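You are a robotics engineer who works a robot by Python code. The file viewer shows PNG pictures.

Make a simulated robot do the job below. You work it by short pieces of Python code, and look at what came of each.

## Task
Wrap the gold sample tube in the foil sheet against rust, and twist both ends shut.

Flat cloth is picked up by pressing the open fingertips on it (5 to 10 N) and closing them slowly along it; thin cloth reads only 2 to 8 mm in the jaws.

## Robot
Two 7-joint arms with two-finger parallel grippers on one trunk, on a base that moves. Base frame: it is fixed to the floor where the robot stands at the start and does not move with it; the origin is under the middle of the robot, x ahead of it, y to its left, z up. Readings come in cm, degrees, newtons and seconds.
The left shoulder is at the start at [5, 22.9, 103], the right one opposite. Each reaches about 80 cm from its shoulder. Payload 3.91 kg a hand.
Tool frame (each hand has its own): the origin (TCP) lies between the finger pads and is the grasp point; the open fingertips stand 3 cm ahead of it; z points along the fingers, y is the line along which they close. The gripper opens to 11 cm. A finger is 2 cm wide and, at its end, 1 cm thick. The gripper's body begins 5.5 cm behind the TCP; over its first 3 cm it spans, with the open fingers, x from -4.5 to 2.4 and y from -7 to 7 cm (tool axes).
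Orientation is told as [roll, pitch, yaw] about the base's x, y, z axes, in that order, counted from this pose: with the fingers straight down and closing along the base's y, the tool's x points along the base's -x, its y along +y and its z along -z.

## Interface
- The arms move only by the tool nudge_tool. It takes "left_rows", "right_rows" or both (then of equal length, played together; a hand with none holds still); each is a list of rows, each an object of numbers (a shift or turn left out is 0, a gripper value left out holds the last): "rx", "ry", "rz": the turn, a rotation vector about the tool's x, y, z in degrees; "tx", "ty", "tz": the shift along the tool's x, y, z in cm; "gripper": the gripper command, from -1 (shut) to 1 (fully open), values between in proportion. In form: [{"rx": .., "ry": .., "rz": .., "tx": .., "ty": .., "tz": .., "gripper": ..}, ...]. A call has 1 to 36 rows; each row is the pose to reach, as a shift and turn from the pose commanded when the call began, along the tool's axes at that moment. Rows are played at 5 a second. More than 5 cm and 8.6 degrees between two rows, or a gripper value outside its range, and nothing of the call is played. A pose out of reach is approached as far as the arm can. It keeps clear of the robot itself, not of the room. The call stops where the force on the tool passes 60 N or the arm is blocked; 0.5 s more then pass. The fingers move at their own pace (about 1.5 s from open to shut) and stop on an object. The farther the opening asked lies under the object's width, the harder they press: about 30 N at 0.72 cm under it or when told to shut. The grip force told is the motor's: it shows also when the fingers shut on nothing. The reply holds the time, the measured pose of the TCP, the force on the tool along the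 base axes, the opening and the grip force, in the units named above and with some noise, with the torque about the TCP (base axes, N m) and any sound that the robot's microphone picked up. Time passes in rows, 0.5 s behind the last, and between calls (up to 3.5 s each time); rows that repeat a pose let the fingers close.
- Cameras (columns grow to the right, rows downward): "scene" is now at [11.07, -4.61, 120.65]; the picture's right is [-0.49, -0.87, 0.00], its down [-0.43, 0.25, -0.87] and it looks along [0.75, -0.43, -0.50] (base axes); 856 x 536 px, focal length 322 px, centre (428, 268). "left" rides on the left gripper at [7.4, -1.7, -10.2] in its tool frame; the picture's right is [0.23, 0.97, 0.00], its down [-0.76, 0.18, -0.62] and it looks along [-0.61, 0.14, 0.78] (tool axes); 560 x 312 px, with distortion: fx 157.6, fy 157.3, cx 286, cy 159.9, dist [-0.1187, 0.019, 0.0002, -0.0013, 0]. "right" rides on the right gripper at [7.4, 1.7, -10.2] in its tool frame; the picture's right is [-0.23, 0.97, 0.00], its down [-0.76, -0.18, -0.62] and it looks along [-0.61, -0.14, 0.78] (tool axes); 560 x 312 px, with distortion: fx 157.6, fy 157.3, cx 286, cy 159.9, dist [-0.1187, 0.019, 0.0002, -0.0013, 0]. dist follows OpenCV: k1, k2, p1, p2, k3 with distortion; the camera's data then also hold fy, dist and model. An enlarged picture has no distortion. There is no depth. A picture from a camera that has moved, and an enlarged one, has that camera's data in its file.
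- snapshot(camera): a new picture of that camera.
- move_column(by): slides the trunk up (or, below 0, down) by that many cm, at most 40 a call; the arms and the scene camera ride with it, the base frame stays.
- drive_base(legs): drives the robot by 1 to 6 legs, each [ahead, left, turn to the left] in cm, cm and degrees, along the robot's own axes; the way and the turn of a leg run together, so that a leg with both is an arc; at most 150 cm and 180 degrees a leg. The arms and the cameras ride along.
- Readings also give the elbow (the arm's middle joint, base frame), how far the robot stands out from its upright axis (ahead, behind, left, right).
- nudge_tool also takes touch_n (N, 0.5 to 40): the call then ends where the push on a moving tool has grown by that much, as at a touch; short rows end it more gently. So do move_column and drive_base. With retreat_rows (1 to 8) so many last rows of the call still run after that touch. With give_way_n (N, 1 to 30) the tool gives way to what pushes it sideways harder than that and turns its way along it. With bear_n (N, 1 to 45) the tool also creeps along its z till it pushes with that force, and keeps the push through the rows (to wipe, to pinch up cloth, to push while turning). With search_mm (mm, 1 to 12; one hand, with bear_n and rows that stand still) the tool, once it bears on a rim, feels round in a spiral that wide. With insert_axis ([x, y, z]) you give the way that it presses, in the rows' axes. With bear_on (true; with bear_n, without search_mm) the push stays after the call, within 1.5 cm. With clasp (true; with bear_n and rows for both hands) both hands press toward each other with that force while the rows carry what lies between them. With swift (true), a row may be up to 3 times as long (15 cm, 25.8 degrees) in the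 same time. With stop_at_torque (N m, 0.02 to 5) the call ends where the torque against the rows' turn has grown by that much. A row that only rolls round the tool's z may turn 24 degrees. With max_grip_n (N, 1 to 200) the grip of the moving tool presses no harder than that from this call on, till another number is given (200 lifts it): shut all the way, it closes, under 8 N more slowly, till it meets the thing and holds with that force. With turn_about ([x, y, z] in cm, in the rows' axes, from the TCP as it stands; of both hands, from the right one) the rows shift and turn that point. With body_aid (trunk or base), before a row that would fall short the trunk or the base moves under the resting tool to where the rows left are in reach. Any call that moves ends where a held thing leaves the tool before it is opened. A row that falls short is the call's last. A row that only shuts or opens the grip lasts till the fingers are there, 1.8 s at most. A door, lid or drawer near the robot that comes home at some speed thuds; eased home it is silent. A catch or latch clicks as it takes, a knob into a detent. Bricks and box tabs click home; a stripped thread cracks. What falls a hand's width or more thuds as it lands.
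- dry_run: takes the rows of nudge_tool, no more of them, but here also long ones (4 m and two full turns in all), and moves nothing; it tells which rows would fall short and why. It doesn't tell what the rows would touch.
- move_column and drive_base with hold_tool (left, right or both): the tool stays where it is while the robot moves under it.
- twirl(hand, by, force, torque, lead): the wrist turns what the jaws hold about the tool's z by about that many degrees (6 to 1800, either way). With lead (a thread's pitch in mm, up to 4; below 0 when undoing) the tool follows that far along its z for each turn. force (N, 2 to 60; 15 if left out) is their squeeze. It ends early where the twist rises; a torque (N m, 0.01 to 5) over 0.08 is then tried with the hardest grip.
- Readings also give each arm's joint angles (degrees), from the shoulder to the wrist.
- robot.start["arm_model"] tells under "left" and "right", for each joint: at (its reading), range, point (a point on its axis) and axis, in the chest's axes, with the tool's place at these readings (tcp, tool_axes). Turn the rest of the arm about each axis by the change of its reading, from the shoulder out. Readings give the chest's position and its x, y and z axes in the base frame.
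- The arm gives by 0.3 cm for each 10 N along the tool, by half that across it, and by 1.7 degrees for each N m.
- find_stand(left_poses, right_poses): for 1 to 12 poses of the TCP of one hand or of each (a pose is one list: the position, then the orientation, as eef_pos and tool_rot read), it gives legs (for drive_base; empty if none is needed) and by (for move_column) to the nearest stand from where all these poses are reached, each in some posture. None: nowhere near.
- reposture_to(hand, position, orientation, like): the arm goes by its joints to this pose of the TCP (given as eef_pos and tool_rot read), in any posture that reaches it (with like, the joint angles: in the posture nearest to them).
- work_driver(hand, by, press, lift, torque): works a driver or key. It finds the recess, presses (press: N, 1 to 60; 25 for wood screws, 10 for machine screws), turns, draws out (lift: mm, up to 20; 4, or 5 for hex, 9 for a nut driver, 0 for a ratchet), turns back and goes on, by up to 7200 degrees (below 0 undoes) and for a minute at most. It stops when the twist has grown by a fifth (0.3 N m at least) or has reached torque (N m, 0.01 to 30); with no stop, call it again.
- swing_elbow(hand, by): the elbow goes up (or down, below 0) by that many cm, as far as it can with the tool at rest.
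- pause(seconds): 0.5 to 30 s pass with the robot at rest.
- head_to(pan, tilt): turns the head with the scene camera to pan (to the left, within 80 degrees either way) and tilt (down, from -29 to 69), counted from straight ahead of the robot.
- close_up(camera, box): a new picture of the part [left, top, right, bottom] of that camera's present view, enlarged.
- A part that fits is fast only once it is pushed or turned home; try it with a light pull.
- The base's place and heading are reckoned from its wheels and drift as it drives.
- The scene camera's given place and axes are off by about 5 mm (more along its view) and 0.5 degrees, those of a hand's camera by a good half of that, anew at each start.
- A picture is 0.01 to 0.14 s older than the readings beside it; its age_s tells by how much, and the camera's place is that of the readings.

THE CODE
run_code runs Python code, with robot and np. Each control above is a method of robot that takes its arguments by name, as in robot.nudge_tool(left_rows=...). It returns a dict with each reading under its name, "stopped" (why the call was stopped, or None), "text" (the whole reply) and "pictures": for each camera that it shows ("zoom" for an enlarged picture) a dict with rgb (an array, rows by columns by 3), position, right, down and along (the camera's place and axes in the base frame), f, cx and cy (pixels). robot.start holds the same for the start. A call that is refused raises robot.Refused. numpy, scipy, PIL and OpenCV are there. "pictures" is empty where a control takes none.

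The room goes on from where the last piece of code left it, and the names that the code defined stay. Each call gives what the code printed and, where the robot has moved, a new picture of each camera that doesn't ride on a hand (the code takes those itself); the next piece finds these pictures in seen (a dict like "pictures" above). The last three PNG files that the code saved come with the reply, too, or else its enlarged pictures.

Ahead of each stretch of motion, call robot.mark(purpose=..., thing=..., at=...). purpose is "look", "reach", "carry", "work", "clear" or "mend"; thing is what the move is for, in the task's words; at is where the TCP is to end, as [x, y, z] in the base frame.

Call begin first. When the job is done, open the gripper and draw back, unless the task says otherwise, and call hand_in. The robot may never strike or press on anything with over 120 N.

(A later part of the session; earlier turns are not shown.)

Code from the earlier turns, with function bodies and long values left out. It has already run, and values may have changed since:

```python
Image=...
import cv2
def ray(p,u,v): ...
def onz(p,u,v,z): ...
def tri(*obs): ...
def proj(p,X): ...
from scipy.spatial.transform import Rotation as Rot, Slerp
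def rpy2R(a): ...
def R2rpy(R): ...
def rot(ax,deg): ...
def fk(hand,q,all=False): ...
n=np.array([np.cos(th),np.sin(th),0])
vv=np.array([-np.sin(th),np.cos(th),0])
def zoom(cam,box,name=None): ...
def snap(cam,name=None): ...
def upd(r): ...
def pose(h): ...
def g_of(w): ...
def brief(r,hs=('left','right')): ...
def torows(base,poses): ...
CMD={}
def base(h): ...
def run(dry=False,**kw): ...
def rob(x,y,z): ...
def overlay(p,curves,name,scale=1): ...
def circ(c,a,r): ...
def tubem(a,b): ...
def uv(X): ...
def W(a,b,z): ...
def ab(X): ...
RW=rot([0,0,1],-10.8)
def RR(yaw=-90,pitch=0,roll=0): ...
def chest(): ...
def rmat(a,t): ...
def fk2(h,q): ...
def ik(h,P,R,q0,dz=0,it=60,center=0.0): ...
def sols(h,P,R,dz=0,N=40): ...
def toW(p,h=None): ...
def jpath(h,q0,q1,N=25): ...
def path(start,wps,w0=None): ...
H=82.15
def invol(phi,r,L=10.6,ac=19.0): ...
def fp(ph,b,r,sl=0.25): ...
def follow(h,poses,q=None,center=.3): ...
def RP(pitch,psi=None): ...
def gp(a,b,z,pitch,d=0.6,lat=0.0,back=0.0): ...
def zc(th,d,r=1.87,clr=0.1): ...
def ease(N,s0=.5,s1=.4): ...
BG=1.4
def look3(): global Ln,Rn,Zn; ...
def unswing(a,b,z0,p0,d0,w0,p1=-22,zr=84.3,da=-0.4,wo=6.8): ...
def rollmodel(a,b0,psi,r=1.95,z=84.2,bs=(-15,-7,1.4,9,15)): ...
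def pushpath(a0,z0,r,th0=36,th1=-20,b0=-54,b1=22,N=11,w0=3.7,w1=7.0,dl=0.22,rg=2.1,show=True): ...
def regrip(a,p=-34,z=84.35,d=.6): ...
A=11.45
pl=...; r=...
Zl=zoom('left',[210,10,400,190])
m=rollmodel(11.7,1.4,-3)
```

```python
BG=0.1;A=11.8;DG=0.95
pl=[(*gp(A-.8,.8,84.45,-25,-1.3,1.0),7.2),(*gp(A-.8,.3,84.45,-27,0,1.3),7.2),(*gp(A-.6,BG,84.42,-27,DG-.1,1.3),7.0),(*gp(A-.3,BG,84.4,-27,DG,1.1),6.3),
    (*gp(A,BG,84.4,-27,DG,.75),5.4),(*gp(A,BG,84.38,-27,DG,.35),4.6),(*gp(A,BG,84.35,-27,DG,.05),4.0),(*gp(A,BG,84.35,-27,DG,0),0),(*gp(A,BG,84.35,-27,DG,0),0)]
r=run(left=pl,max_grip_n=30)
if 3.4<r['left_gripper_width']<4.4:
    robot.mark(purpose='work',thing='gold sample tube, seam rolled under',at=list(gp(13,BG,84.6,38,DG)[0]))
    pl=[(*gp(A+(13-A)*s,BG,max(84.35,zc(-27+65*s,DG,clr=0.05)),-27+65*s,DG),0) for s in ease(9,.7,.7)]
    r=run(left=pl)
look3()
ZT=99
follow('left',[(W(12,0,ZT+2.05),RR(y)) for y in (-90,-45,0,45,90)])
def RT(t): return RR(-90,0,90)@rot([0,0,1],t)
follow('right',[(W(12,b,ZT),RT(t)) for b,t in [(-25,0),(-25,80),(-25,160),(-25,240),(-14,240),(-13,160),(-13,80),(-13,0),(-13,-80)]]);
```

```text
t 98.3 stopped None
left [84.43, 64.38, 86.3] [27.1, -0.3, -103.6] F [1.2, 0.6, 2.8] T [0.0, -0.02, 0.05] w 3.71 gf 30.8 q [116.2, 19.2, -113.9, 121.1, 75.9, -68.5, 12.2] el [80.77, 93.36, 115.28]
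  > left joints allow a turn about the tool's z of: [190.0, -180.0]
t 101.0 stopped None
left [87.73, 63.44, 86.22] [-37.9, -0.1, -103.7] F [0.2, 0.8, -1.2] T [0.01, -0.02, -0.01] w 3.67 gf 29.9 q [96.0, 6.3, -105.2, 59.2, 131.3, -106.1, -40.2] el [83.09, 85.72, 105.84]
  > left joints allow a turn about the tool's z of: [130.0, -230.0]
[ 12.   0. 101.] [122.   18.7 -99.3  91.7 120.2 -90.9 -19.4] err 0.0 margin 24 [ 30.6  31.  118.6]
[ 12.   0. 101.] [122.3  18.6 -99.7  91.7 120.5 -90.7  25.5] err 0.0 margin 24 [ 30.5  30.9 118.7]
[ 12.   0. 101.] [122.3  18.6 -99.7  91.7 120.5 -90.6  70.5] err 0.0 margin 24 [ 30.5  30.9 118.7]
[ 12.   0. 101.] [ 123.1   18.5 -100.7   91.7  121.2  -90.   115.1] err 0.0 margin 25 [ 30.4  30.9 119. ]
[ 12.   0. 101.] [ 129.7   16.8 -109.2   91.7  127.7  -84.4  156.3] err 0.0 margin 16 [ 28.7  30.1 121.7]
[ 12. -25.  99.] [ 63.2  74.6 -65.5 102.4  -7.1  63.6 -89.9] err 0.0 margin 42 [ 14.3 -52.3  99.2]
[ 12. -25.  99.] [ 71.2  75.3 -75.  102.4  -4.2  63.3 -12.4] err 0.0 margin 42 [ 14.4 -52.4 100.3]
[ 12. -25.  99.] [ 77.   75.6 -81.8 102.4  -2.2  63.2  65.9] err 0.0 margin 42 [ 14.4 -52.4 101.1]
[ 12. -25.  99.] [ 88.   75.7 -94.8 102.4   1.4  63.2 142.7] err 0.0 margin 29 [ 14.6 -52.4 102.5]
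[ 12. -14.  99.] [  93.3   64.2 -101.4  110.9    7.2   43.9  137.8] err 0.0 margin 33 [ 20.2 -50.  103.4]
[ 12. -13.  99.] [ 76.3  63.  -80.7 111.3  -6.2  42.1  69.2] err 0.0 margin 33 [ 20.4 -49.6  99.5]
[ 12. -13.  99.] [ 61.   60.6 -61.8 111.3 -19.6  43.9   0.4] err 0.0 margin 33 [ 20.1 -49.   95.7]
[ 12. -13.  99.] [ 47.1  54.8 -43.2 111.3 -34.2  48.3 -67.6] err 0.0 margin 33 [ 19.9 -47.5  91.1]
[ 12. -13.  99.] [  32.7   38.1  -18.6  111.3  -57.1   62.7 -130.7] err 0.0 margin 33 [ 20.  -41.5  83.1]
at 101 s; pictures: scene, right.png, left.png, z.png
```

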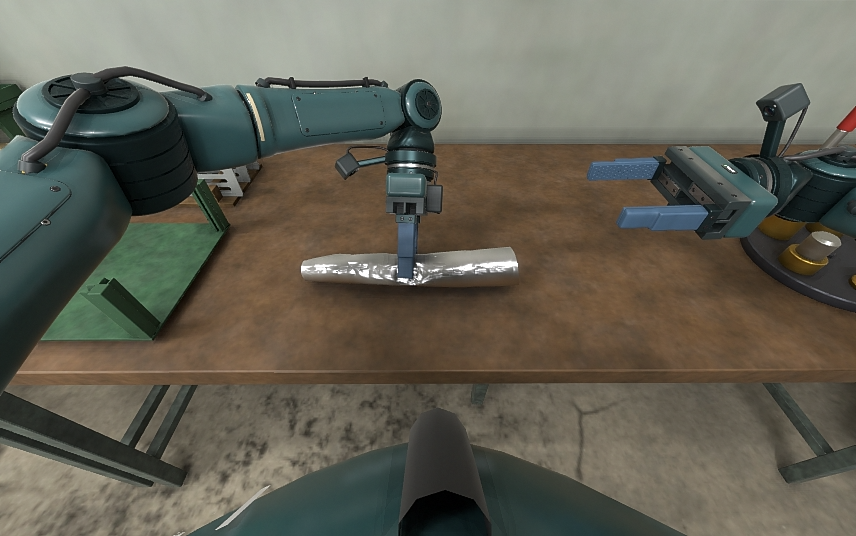

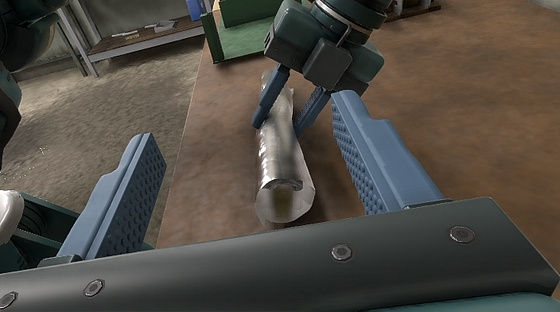

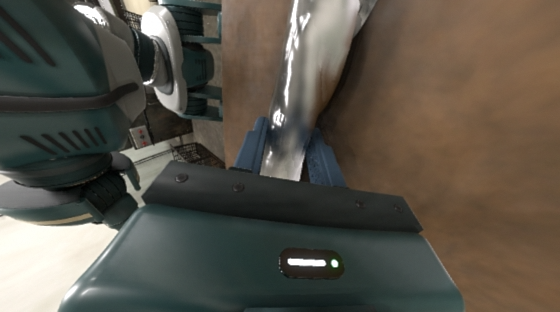

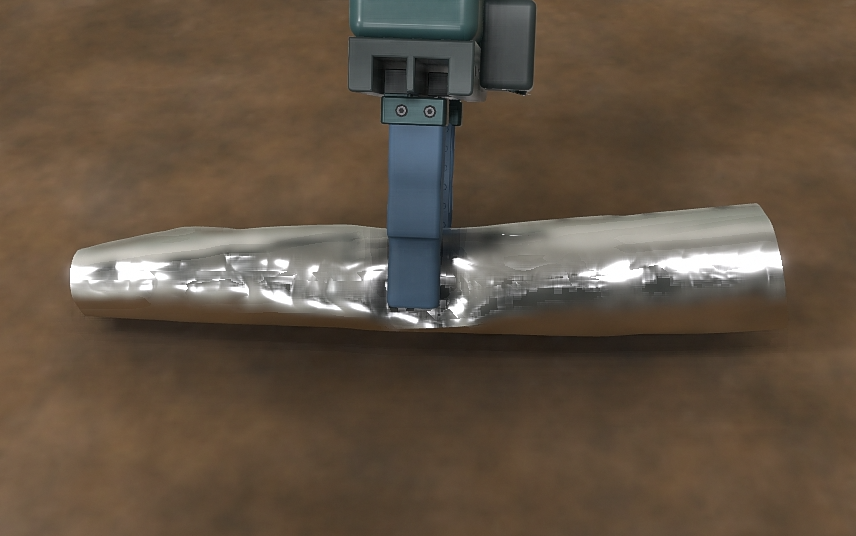

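```python
robot.mark(purpose='carry',thing='wrapped tube, lifted for twisting',at=list(W(12,0,ZT+2.05)))
CMD.pop('right',None)
PRk,RRk=pose('right')
pl=path(base('left'),[(3,gp(13,BG,88,33,DG)[0],RP(33),0),(9,W(12,0,ZT+2.05),RR(-90),0)],0)
pr=[(PRk,RRk@rot([0,0,1],130*s),8.5) for s in ease(12,.6,.6)]
d=run(dry=True,left=pl,right=pr)
r=run(left=pl,right=pr)
Ra=snap('right','right');La=snap('left','left');Za=zoom('scene',[240,110,620,348],'z')
```

```text
every row is in reach
t 104.4 stopped None
left [85.31, 63.78, 101.09] [-0.1, 0.0, -100.8] F [-0.4, 0.1, -2.9] T [0.01, -0.01, -0.01] w 3.68 gf 30.2 q [121.8, 18.5, -98.8, 91.6, 120.1, -91.3, -19.1] el [79.52, 93.39, 118.52]
right [80.99, 39.43, 98.17] [-87.4, -40.4, 167.8] F [-1.0, 0.7, 0.4] T [0.0, 0.01, -0.01] w 8.48 gf 0.0 q [76.9, 75.1, -81.9, 101.8, -4.6, 63.5, 37.0] el [48.27, 14.76, 101.06]
  > left joints allow a turn about the tool's z of: [160.0, -220.0]
  > right joints allow a turn about the tool's z of: [140.0, -220.0]
at 104 s; pictures: scene, right.png, left.png, z.png
```

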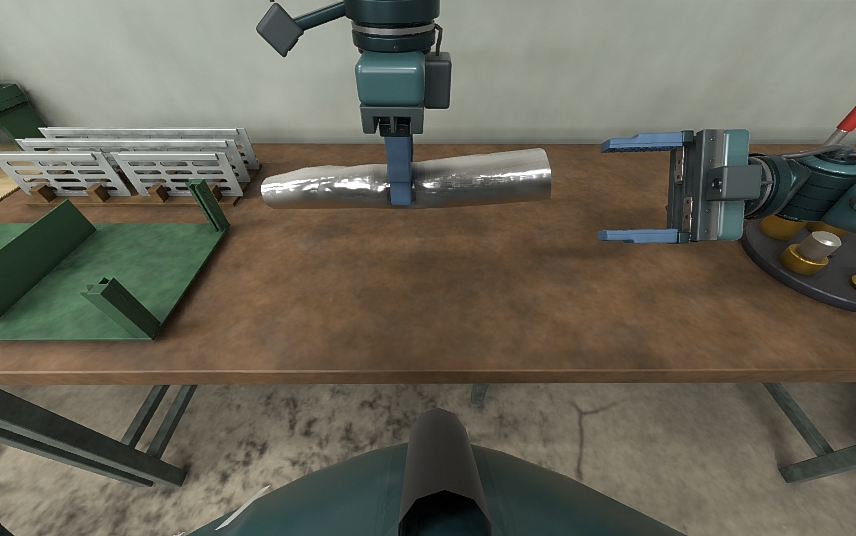

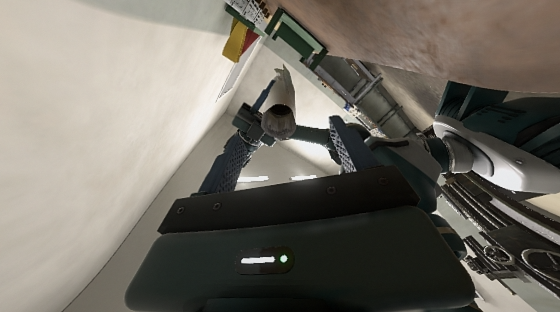

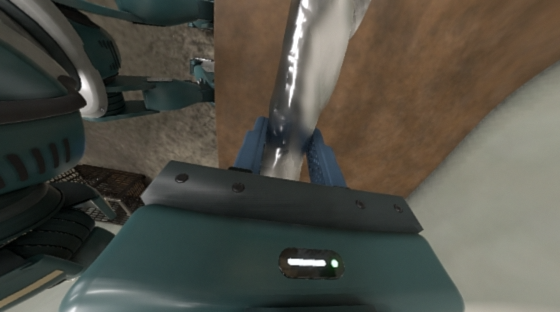

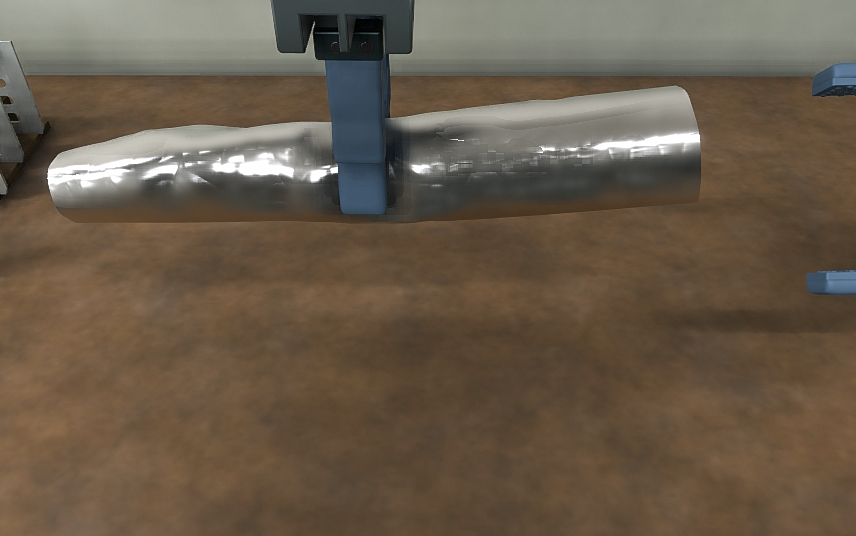

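```python
Zra=zoom('right',[230,60,330,155],'z');Zb=zoom('scene',[420,125,580,225],'z2');Zc=zoom('scene',[245,130,405,230],'z3')
```

```text
at 104 s; pictures: z.png, z2.png, z3.png
```

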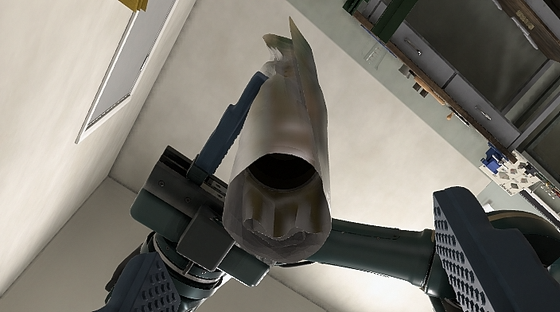

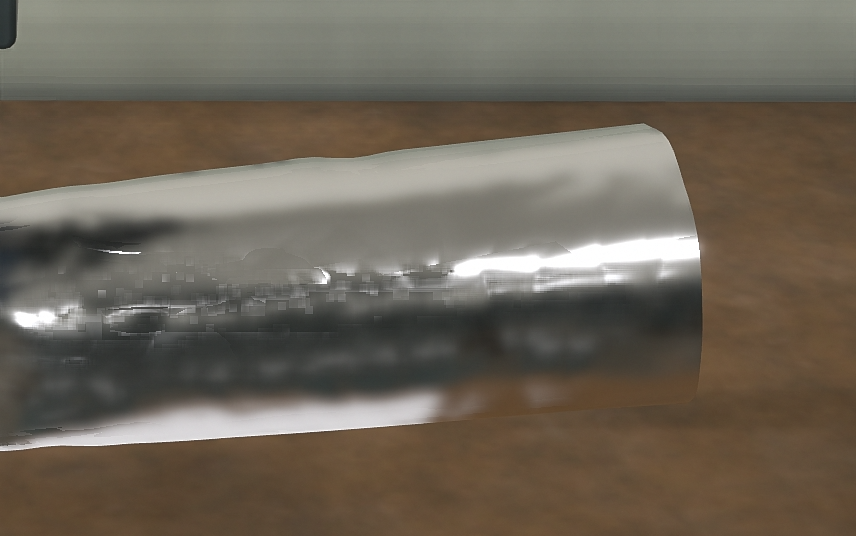

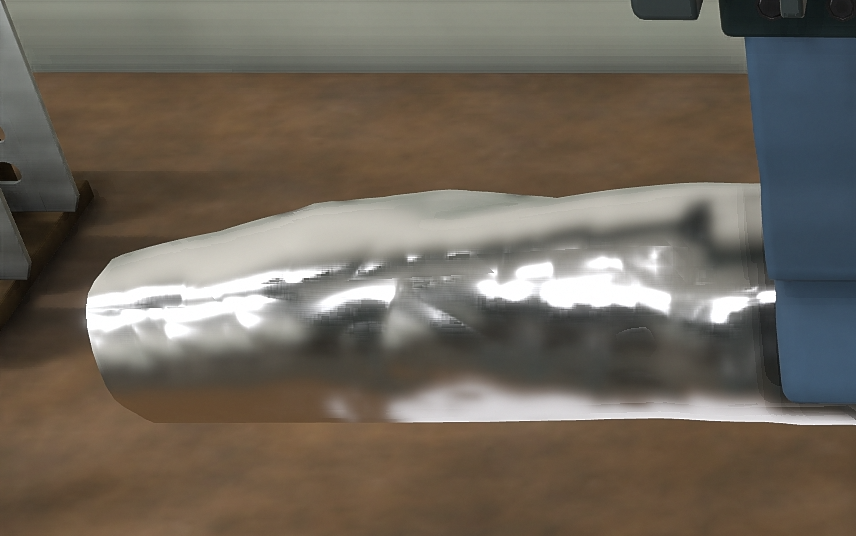

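```python
def bright(p,g=.55):
    q=dict(p);q['rgb']=(255*(p['rgb']/255.)**g).astype(np.uint8);return q
def onplane(p,u,v,nrm,val):
    o,d=ray(p,u,v);return o+d*(val-o@nrm)/(d@nrm)
def ona(p,u,v,a): return ab(onplane(p,u,v,n,60+a))
def onb(p,u,v,b): return ab(onplane(p,u,v,vv,78.8+b))
print('finger corners',ona(Za,341,213,9.16),ona(Za,386,213,9.16),'true b +-1, z 98.1')
PRk,RRk=pose('right');print('right tips',[ab(PRk+RRk@np.array([0,s*4.74,3])) for s in(-1,1)],[proj(Za,PRk+RRk@np.array([0,s*4.74,3])) for s in(-1,1)])
print('bump',ona(Zb,320,158,13.2),'mouth',ona(Zb,645,124,13.5),ona(Zb,695,402,10.7),ona(Zb,702,280,9.8))
x,e=tri((Zb,668,263),(Zra,277,208));print('mouth centre',ab(x),e)
print('left bump',ona(Zc,450,190,13),ona(Zc,390,400,11),'left mouth',ona(Zc,87,315,12))
Zra2=zoom('right',[262,98,298,146])
bax=RW@np.array([0,1.,0])
overlay(bright(Zra2),[circ(W(12.1,-8.5,99.4),bax,2.25),circ(W(12.1,-8.5,99.4),bax,2.05),circ(W(12.2,-15.3,100),bax,2.7)],'z',2)
```

```text
finger corners [ 9.2  0.7 98.6] [ 9.2 -1.4 98.6] true b +-1, z 98.1
right tips [array([ 15.2, -21.8, 101.7]), array([  9.1, -22. ,  94.5])] [array([804.4,  88.6]), array([800. , 283.1])]
bump [ 13.2  -8.6 102.1] mouth [ 13.5 -14.9 102.6] [ 10.7 -16.3  98.1] [  9.8 -15.3 101.4]
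mouth centre [ 12.2 -15.6  99.9] [0.44, 0.44]
left bump [ 13.    7.5 100.9] [11.   9.1 97.3] left mouth [12.  15.3 98.6]
at 104 s; pictures: z.png
```

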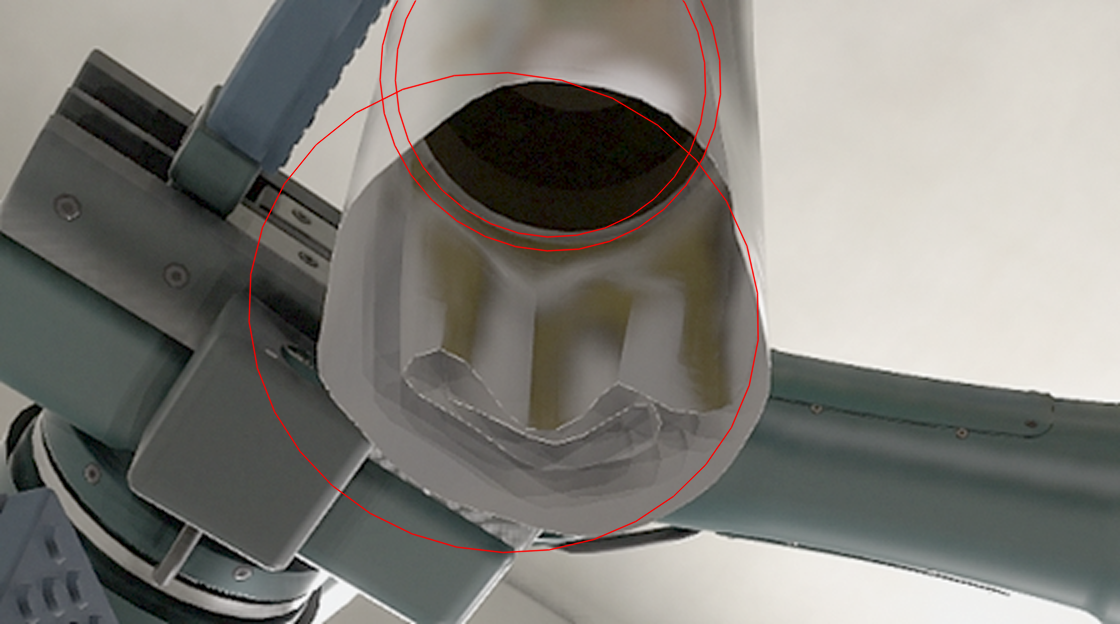

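```python
robot.mark(purpose='reach',thing='foil end at the thick end of the tube',at=list(W(12,-13.9,99.3)))
T0=252
P1,R1_=base('right')
N=16;pr=[]
sl=Slerp([0,1],Rot.from_matrix([R1_,RT(T0)]));p1=ab(P1)
for i,s in enumerate(ease(N,.6,.4)):
    k=min(1,(i+1)/7);pr.append((W(p1[0]+(12-p1[0])*k,p1[1]+(-13.9-p1[1])*s,p1[2]+(99.3-p1[2])*k),sl((i+1)/N).as_matrix(),8.0))
d=run(dry=True,right=pr)
r=run(right=pr)
Rb=snap('right','z2')
robot.mark(purpose='work',thing='foil end, pinched shut',at=list(W(12,-13.8,99.3)))
pr=[(W(12,-13.9+.1*(i/8),99.3),RT(T0),w) for i,w in enumerate([6.8,5.6,4.6,3.6,2.7,1.8,1.0,0,0])]
r=run(right=pr,max_grip_n=30);brief(r,('left',))
def look2():
    global Rn,Zn
    Rn=zoom('right',[200,50,370,185],'right');Zn=zoom('scene',[410,110,630,248],'z')
look2()
```

```text
every row is in reach
t 108.0 stopped None
right [83.0, 50.35, 99.39] [90.1, -17.8, -11.0] F [0.2, 0.1, -0.4] T [-0.01, -0.01, -0.02] w 7.96 gf 0.1 q [96.2, 63.9, -104.1, 111.1, 9.1, 43.4, 149.1] el [54.0, 15.95, 103.85]
  > right joints allow a turn about the tool's z of: [50.0, -360.0]
t 111.6 stopped None
right [83.09, 50.56, 99.39] [90.1, -17.6, -11.1] F [1.3, 2.3, -0.2] T [-0.02, -0.01, -0.03] w 0.18 gf 17.8 q [96.2, 63.6, -104.0, 111.1, 9.2, 43.2, 149.3] el [54.22, 15.88, 104.27]
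  > right joints allow a turn about the tool's z of: [50.0, -360.0]
t 111.6 stopped None
left [85.3, 63.73, 101.1] [-0.1, -0.1, -100.8] F [0.3, -2.1, -2.8] T [-0.03, 0.03, -0.01] w 3.68 gf 29.9 q [122.0, 18.4, -98.8, 91.4, 120.4, -91.2, -19.3] el [79.29, 93.5, 118.39]
  > right joints allow a turn about the tool's z of: [50.0, -360.0]
at 112 s; pictures: scene, z2.png, right.png, z.png
```

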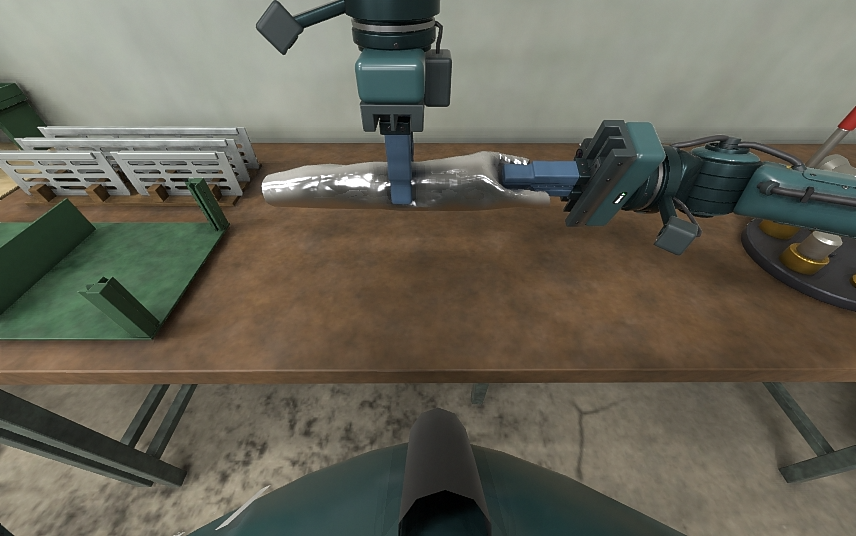

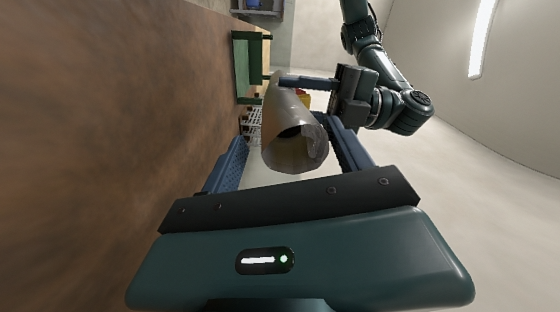

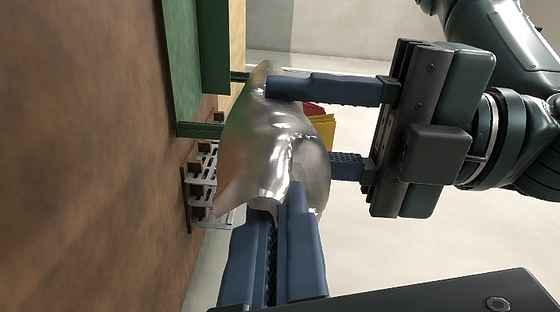

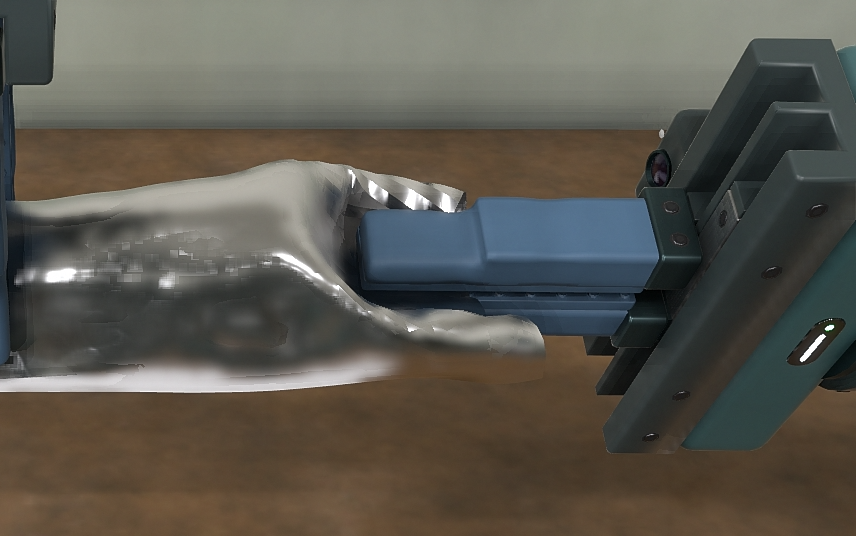

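```python
robot.mark(purpose='work',thing='foil end, twisted shut',at=list(W(12,-12.8,99.3)))
def twist(t0,t1,b0,b1,a=12,z=99.3,**kw):
    N=int(np.ceil(abs(t1-t0)/8.5))
    pr=[(W(a,b0+(b1-b0)*i/N,z),RT(t0+(t1-t0)*i/N),0) for i in range(1,N+1)]
    r=run(right=pr,**kw);print('left',r['left_eef_pos'],r['left_ft_force'],r['left_torque'],r['left_gripper_width']);return r
r=twist(T0,T0-127,-13.8,-13.45)
look2()
```

```text
t 115.0 stopped None
right [83.04, 51.11, 99.43] [-90.1, -35.6, 169.2] F [-0.7, 8.1, 0.8] T [0.04, 0.18, 0.11] w 0.21 gf 29.7 q [70.7, 62.5, -73.3, 111.3, -11.3, 42.7, 39.7] el [53.95, 16.36, 98.18]
  > right joints allow a turn about the tool's z of: [170.0, -250.0]
left [85.41, 63.58, 101.15] [-0.2, -8.2, -3.9] [-0.24, -0.19, 0.15] 3.68
at 115 s; pictures: scene, right.png, z.png
```

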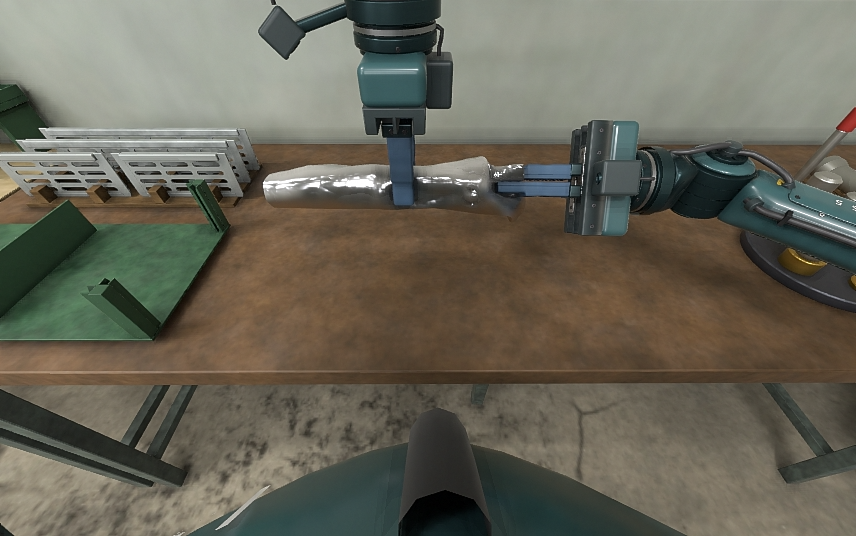

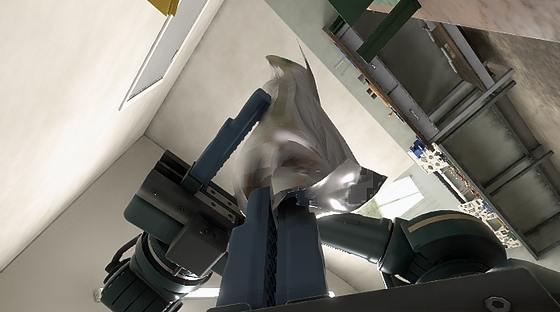

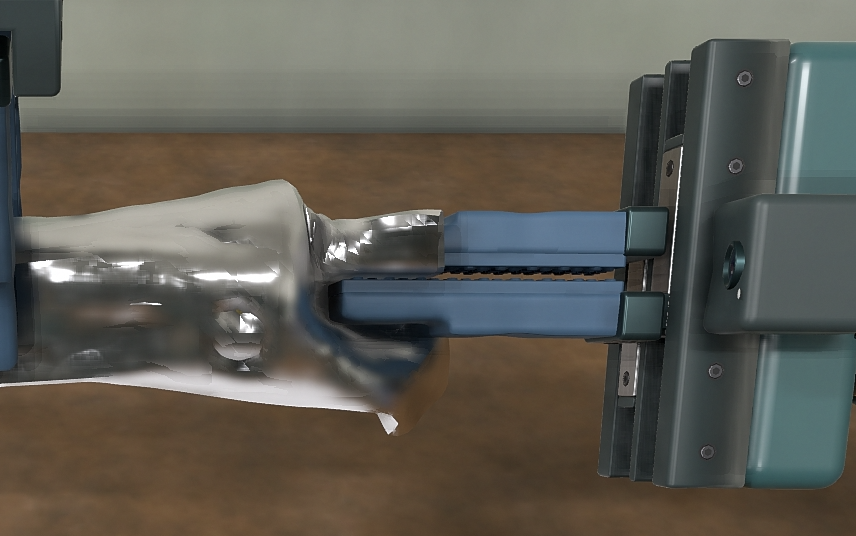

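```python
zoom('scene',[455,140,575,230],'z');p=zoom('right',[255,70,345,160]);Image.fromarray(cv2.resize(bright(p,.7)['rgb'],None,fx=2,fy=2,interpolation=cv2.INTER_CUBIC)).save('z2.png');snap('left','left');
```

```text
at 115 s; pictures: z.png, z2.png, left.png
```

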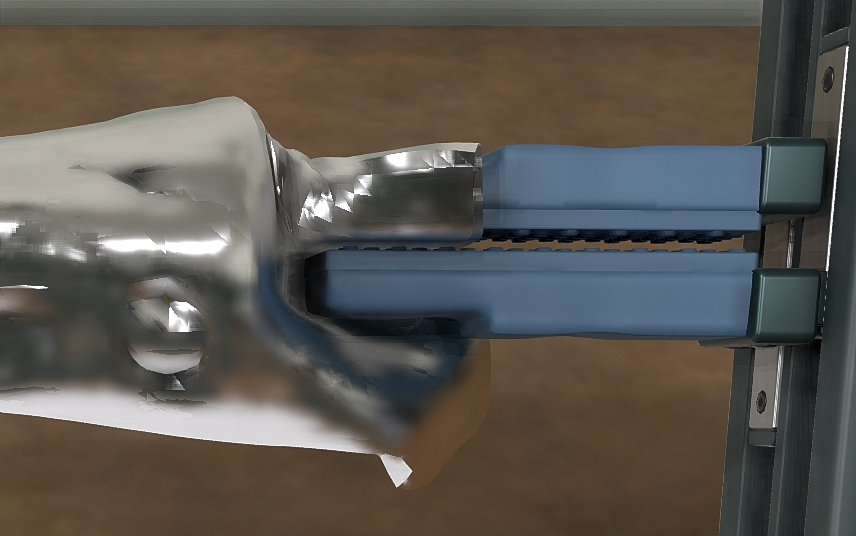

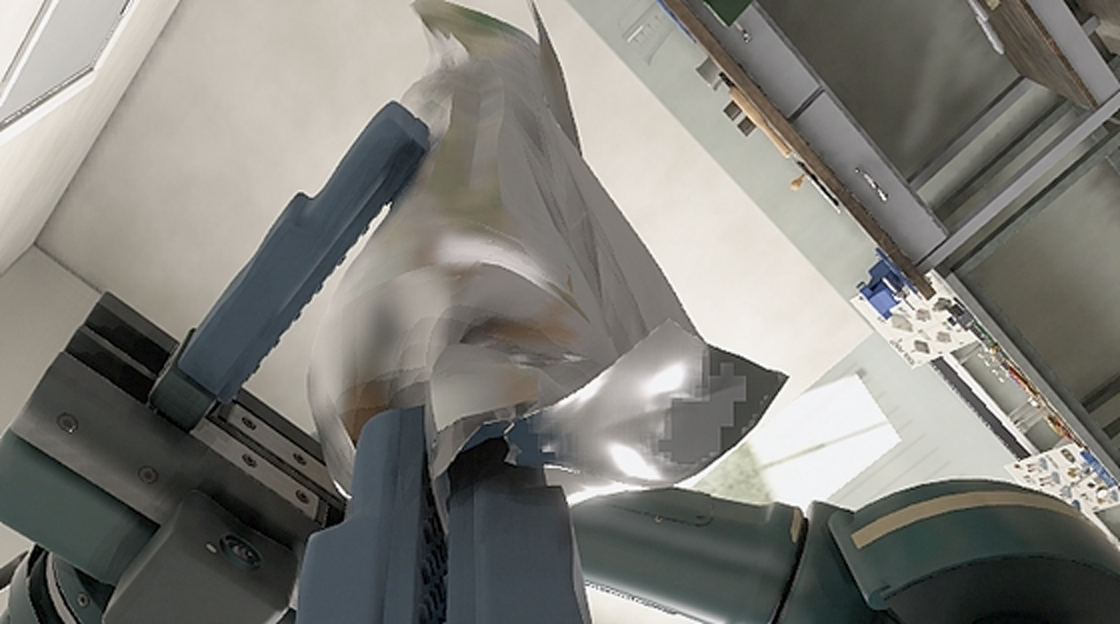

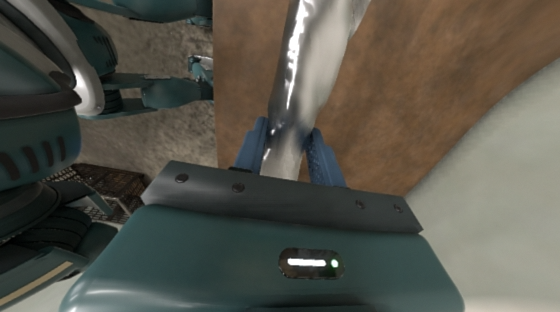

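```python
r=twist(T0-127,T0-195,-13.3,-12.75)
look2();zoom('scene',[455,140,575,230],'z');
```

```text
t 117.1 stopped None
right [83.1, 51.73, 99.27] [-90.1, 32.2, 169.3] F [0.1, 7.3, -0.2] T [0.0, 0.31, 0.07] w 0.21 gf 29.7 q [60.8, 59.8, -60.4, 111.7, -21.2, 43.5, -19.5] el [54.41, 17.02, 95.21]
  > right joints allow a turn about the tool's z of: [240.0, -180.0]
left [85.43, 63.6, 101.19] [0.6, -8.2, -1.8] [-0.29, -0.24, 0.09] 3.68
at 117 s; pictures: scene, right.png, z.png
```

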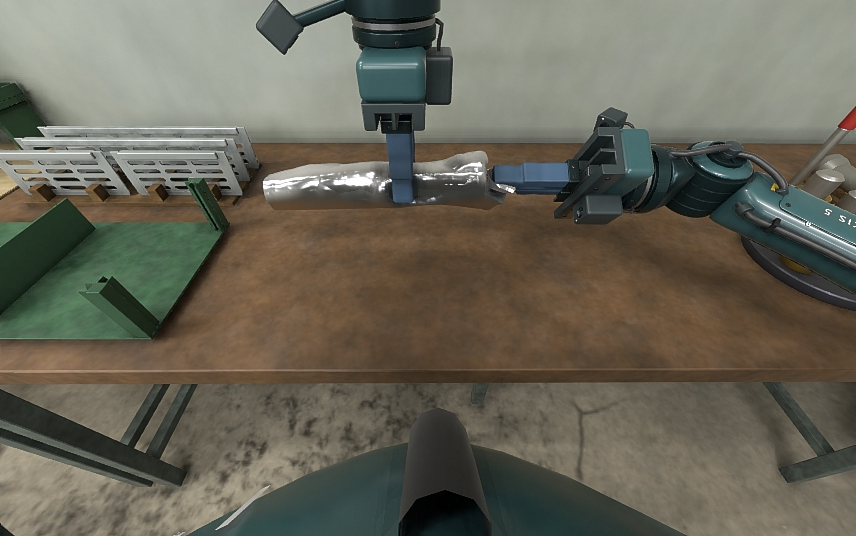

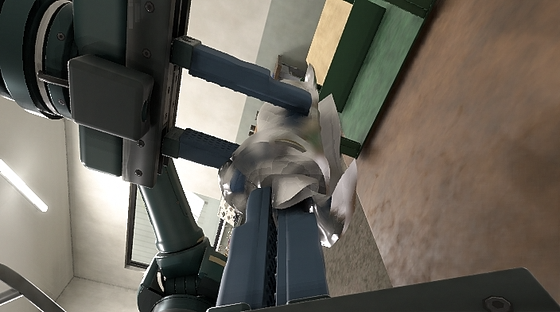

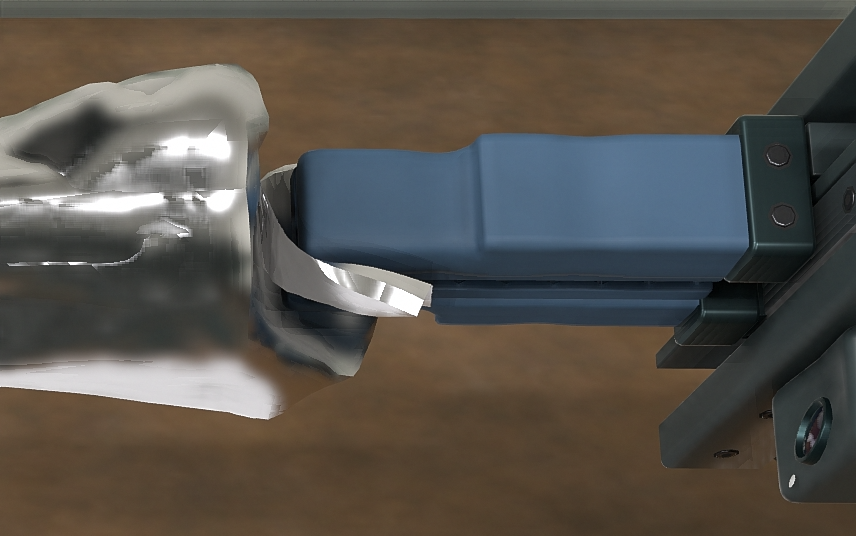

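```python
r=twist(T0-195,T0-252,-12.7,-12.25)
look2();zoom('scene',[455,140,575,230],'z');
```

```text
t 119.3 stopped None
right [83.3, 52.12, 99.39] [-81.3, 89.4, 177.8] F [-1.1, 4.2, -0.1] T [-0.01, 0.21, 0.06] w 0.2 gf 29.6 q [50.2, 54.8, -46.3, 111.9, -33.8, 45.9, -66.4] el [54.99, 18.1, 91.74]
  > right joints allow a turn about the tool's z of: [300.0, -130.0]
left [85.4, 63.72, 101.09] [1.2, -4.5, -1.4] [-0.16, -0.17, 0.17] 3.68
at 119 s; pictures: scene, right.png, z.png
```

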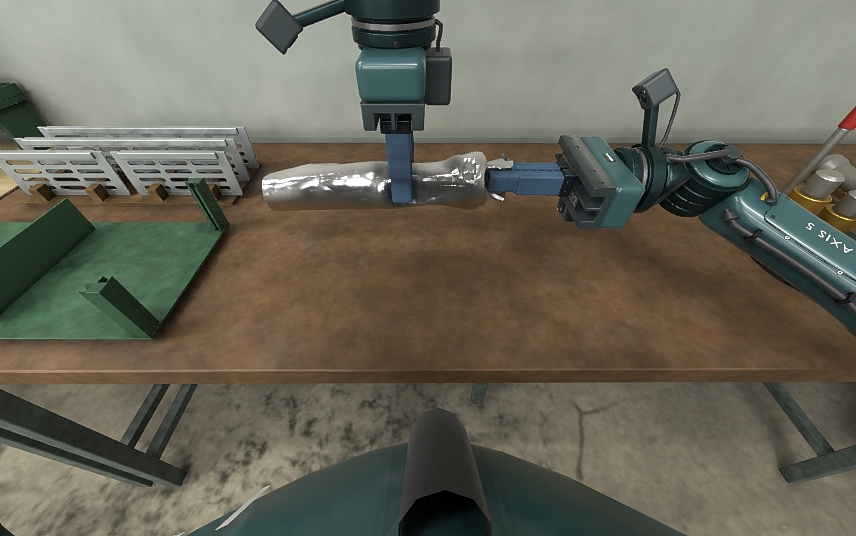

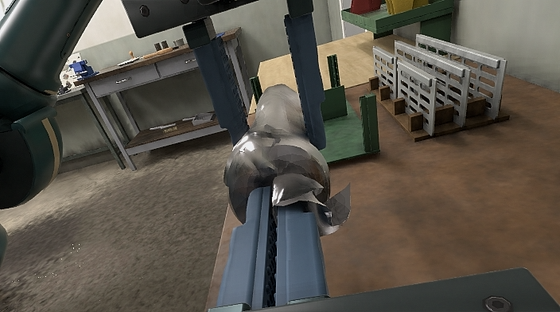

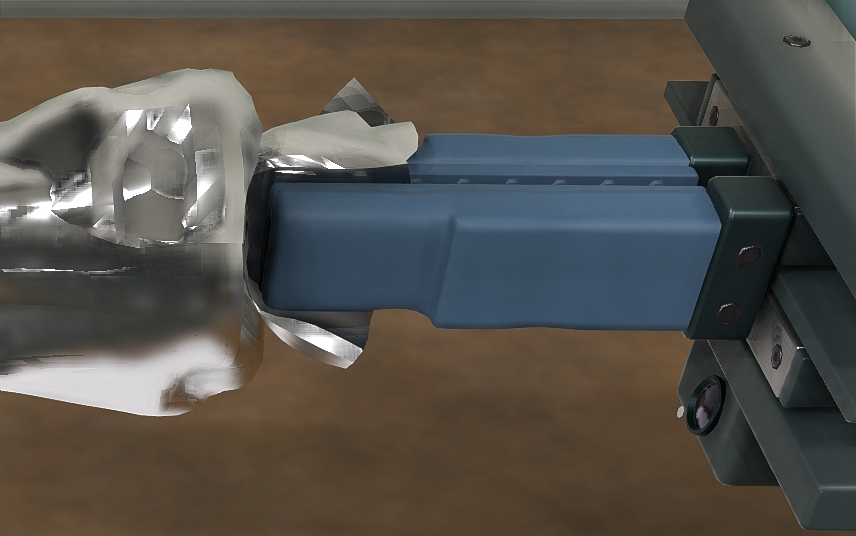

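```python
r=twist(T0-252,T0-330,-12.25,-12.0)
look2();zoom('scene',[455,140,575,230],'z');
```

```text
t 121.7 stopped None
right [83.21, 52.33, 99.52] [90.2, 13.0, -11.2] F [0.8, 3.3, -0.4] T [0.02, 0.22, -0.01] w 0.2 gf 30.3 q [39.6, 46.1, -30.7, 111.9, -48.1, 52.9, -133.4] el [55.3, 20.92, 86.92]
  > right joints allow a turn about the tool's z of: [360.0, -50.0]
left [85.38, 63.85, 101.3] [-1.5, -3.2, -2.7] [-0.16, -0.17, -0.05] 3.7
at 122 s; pictures: scene, right.png, z.png
```

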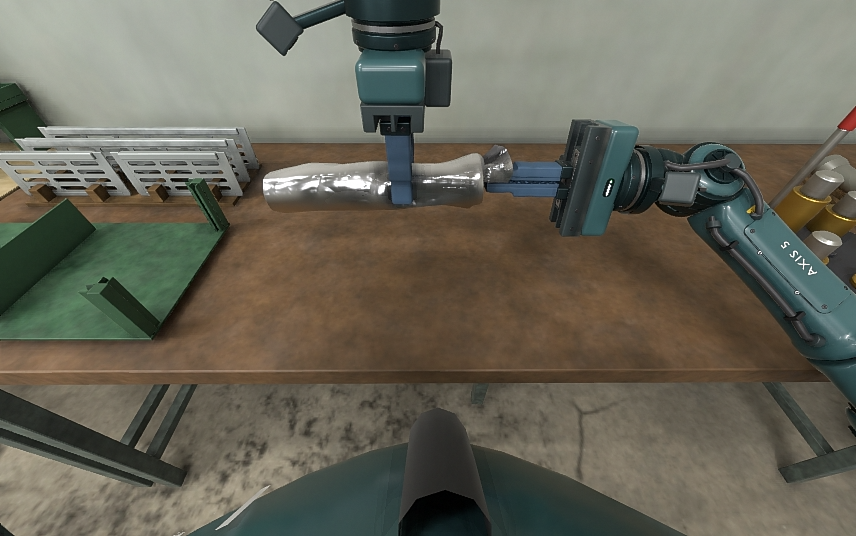

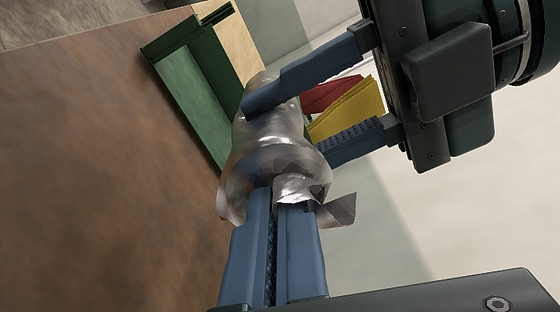

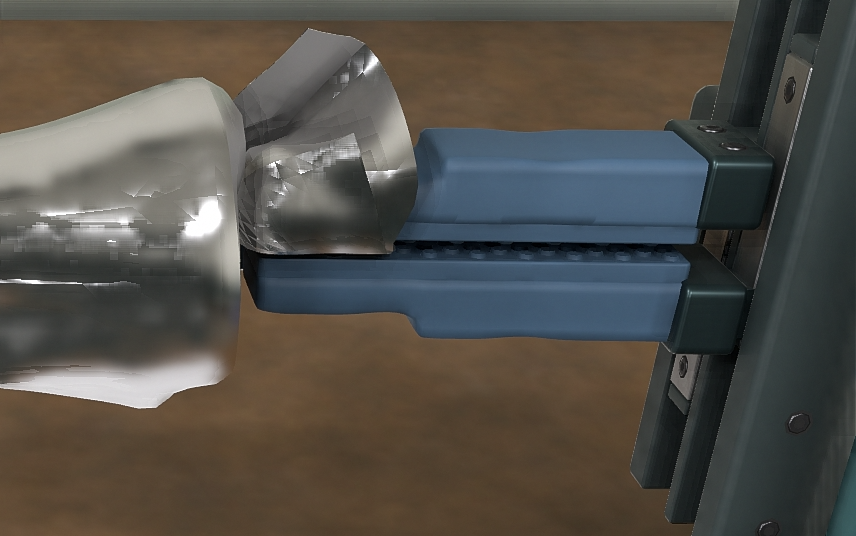

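```python
T1=T0-330
robot.mark(purpose='clear',thing='twisted foil end',at=list(W(12,-23,99.3)))
pr=[(W(12,b,99.3),RT(T1),w) for b,w in [(-12,.5),(-12,.9),(-12.1,.9),(-12.7,.9),(-13.7,.9),(-15,.9),(-16.8,1.2),(-19,3),(-21.3,5),(-22.7,7),(-23,8)]]
r=run(right=pr)
Rn=zoom('right',[225,70,345,180],'right');Zn=zoom('scene',[430,130,560,220],'z')
```

```text
t 129.2 stopped None
right [81.34, 41.46, 99.37] [90.1, 12.4, -10.8] F [0.2, 0.1, -0.3] T [-0.02, -0.01, 0.06] w 7.97 gf 0.0 q [30.6, 55.3, -16.5, 104.5, -35.8, 68.5, -142.2] el [50.3, 18.41, 88.37]
  > right joints allow a turn about the tool's z of: [340.0, -50.0]
at 129 s; pictures: scene, right.png, z.png
```

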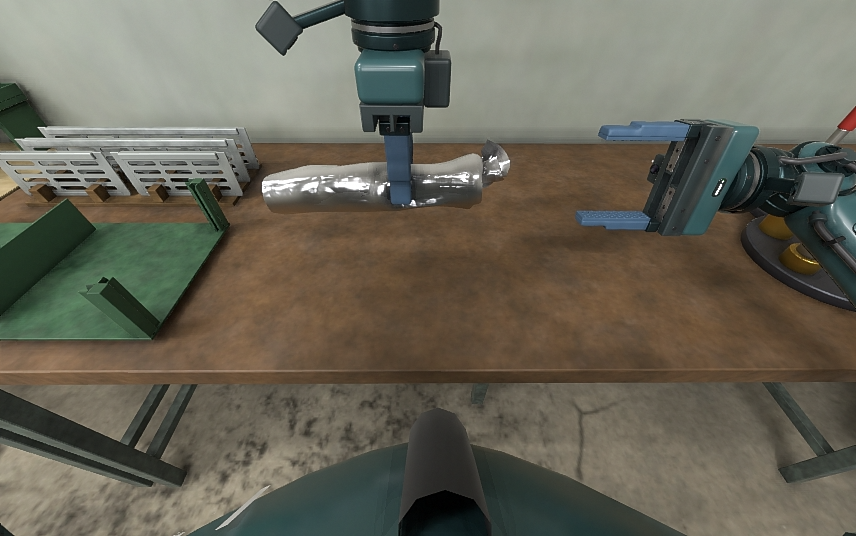

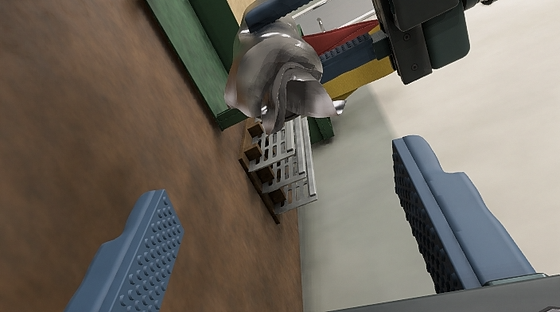

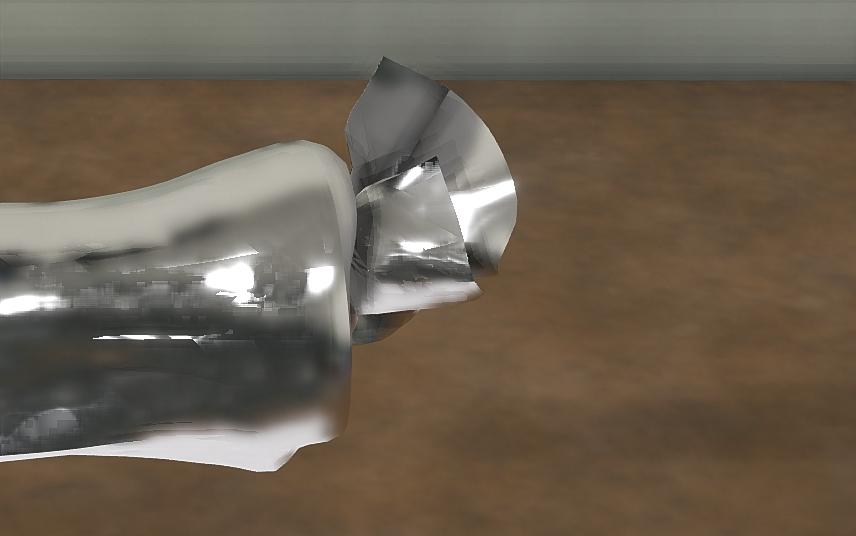

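```python
p=zoom('right',[255,70,315,125]);Image.fromarray(cv2.resize(bright(p,.75)['rgb'],None,fx=2,fy=2,interpolation=cv2.INTER_CUBIC)).save('z2.png')
robot.mark(purpose='carry',thing='wrapped tube, turned end for end',at=list(W(12,0,ZT+2.05)))
es=ease(14,.6,.4)
pl=[(W(12,0,ZT+2.05),RR(-90+180*s),0) for s in es]
d=run(dry=True,left=pl)
if 'every row' in d['text']: r=run(left=pl)
p=zoom('right',[240,65,330,150]);Zra=p;Image.fromarray(cv2.resize(bright(p,.75)['rgb'],None,fx=2,fy=2,interpolation=cv2.INTER_CUBIC)).save('z3.png')
Zb=zoom('scene',[400,120,580,232],'z')
```

```text
every row is in reach
t 132.5 stopped None
left [85.44, 64.0, 101.23] [0.0, -0.1, 79.2] F [0.2, -0.6, -2.2] T [-0.02, -0.01, -0.01] w 3.63 gf 29.6 q [139.1, 12.4, -121.3, 91.5, 138.6, -77.3, 149.4] el [74.44, 91.31, 125.25]
  > left joints allow a turn about the tool's z of: [340.0, -40.0]
at 133 s; pictures: scene, z2.png, z3.png, z.png
```

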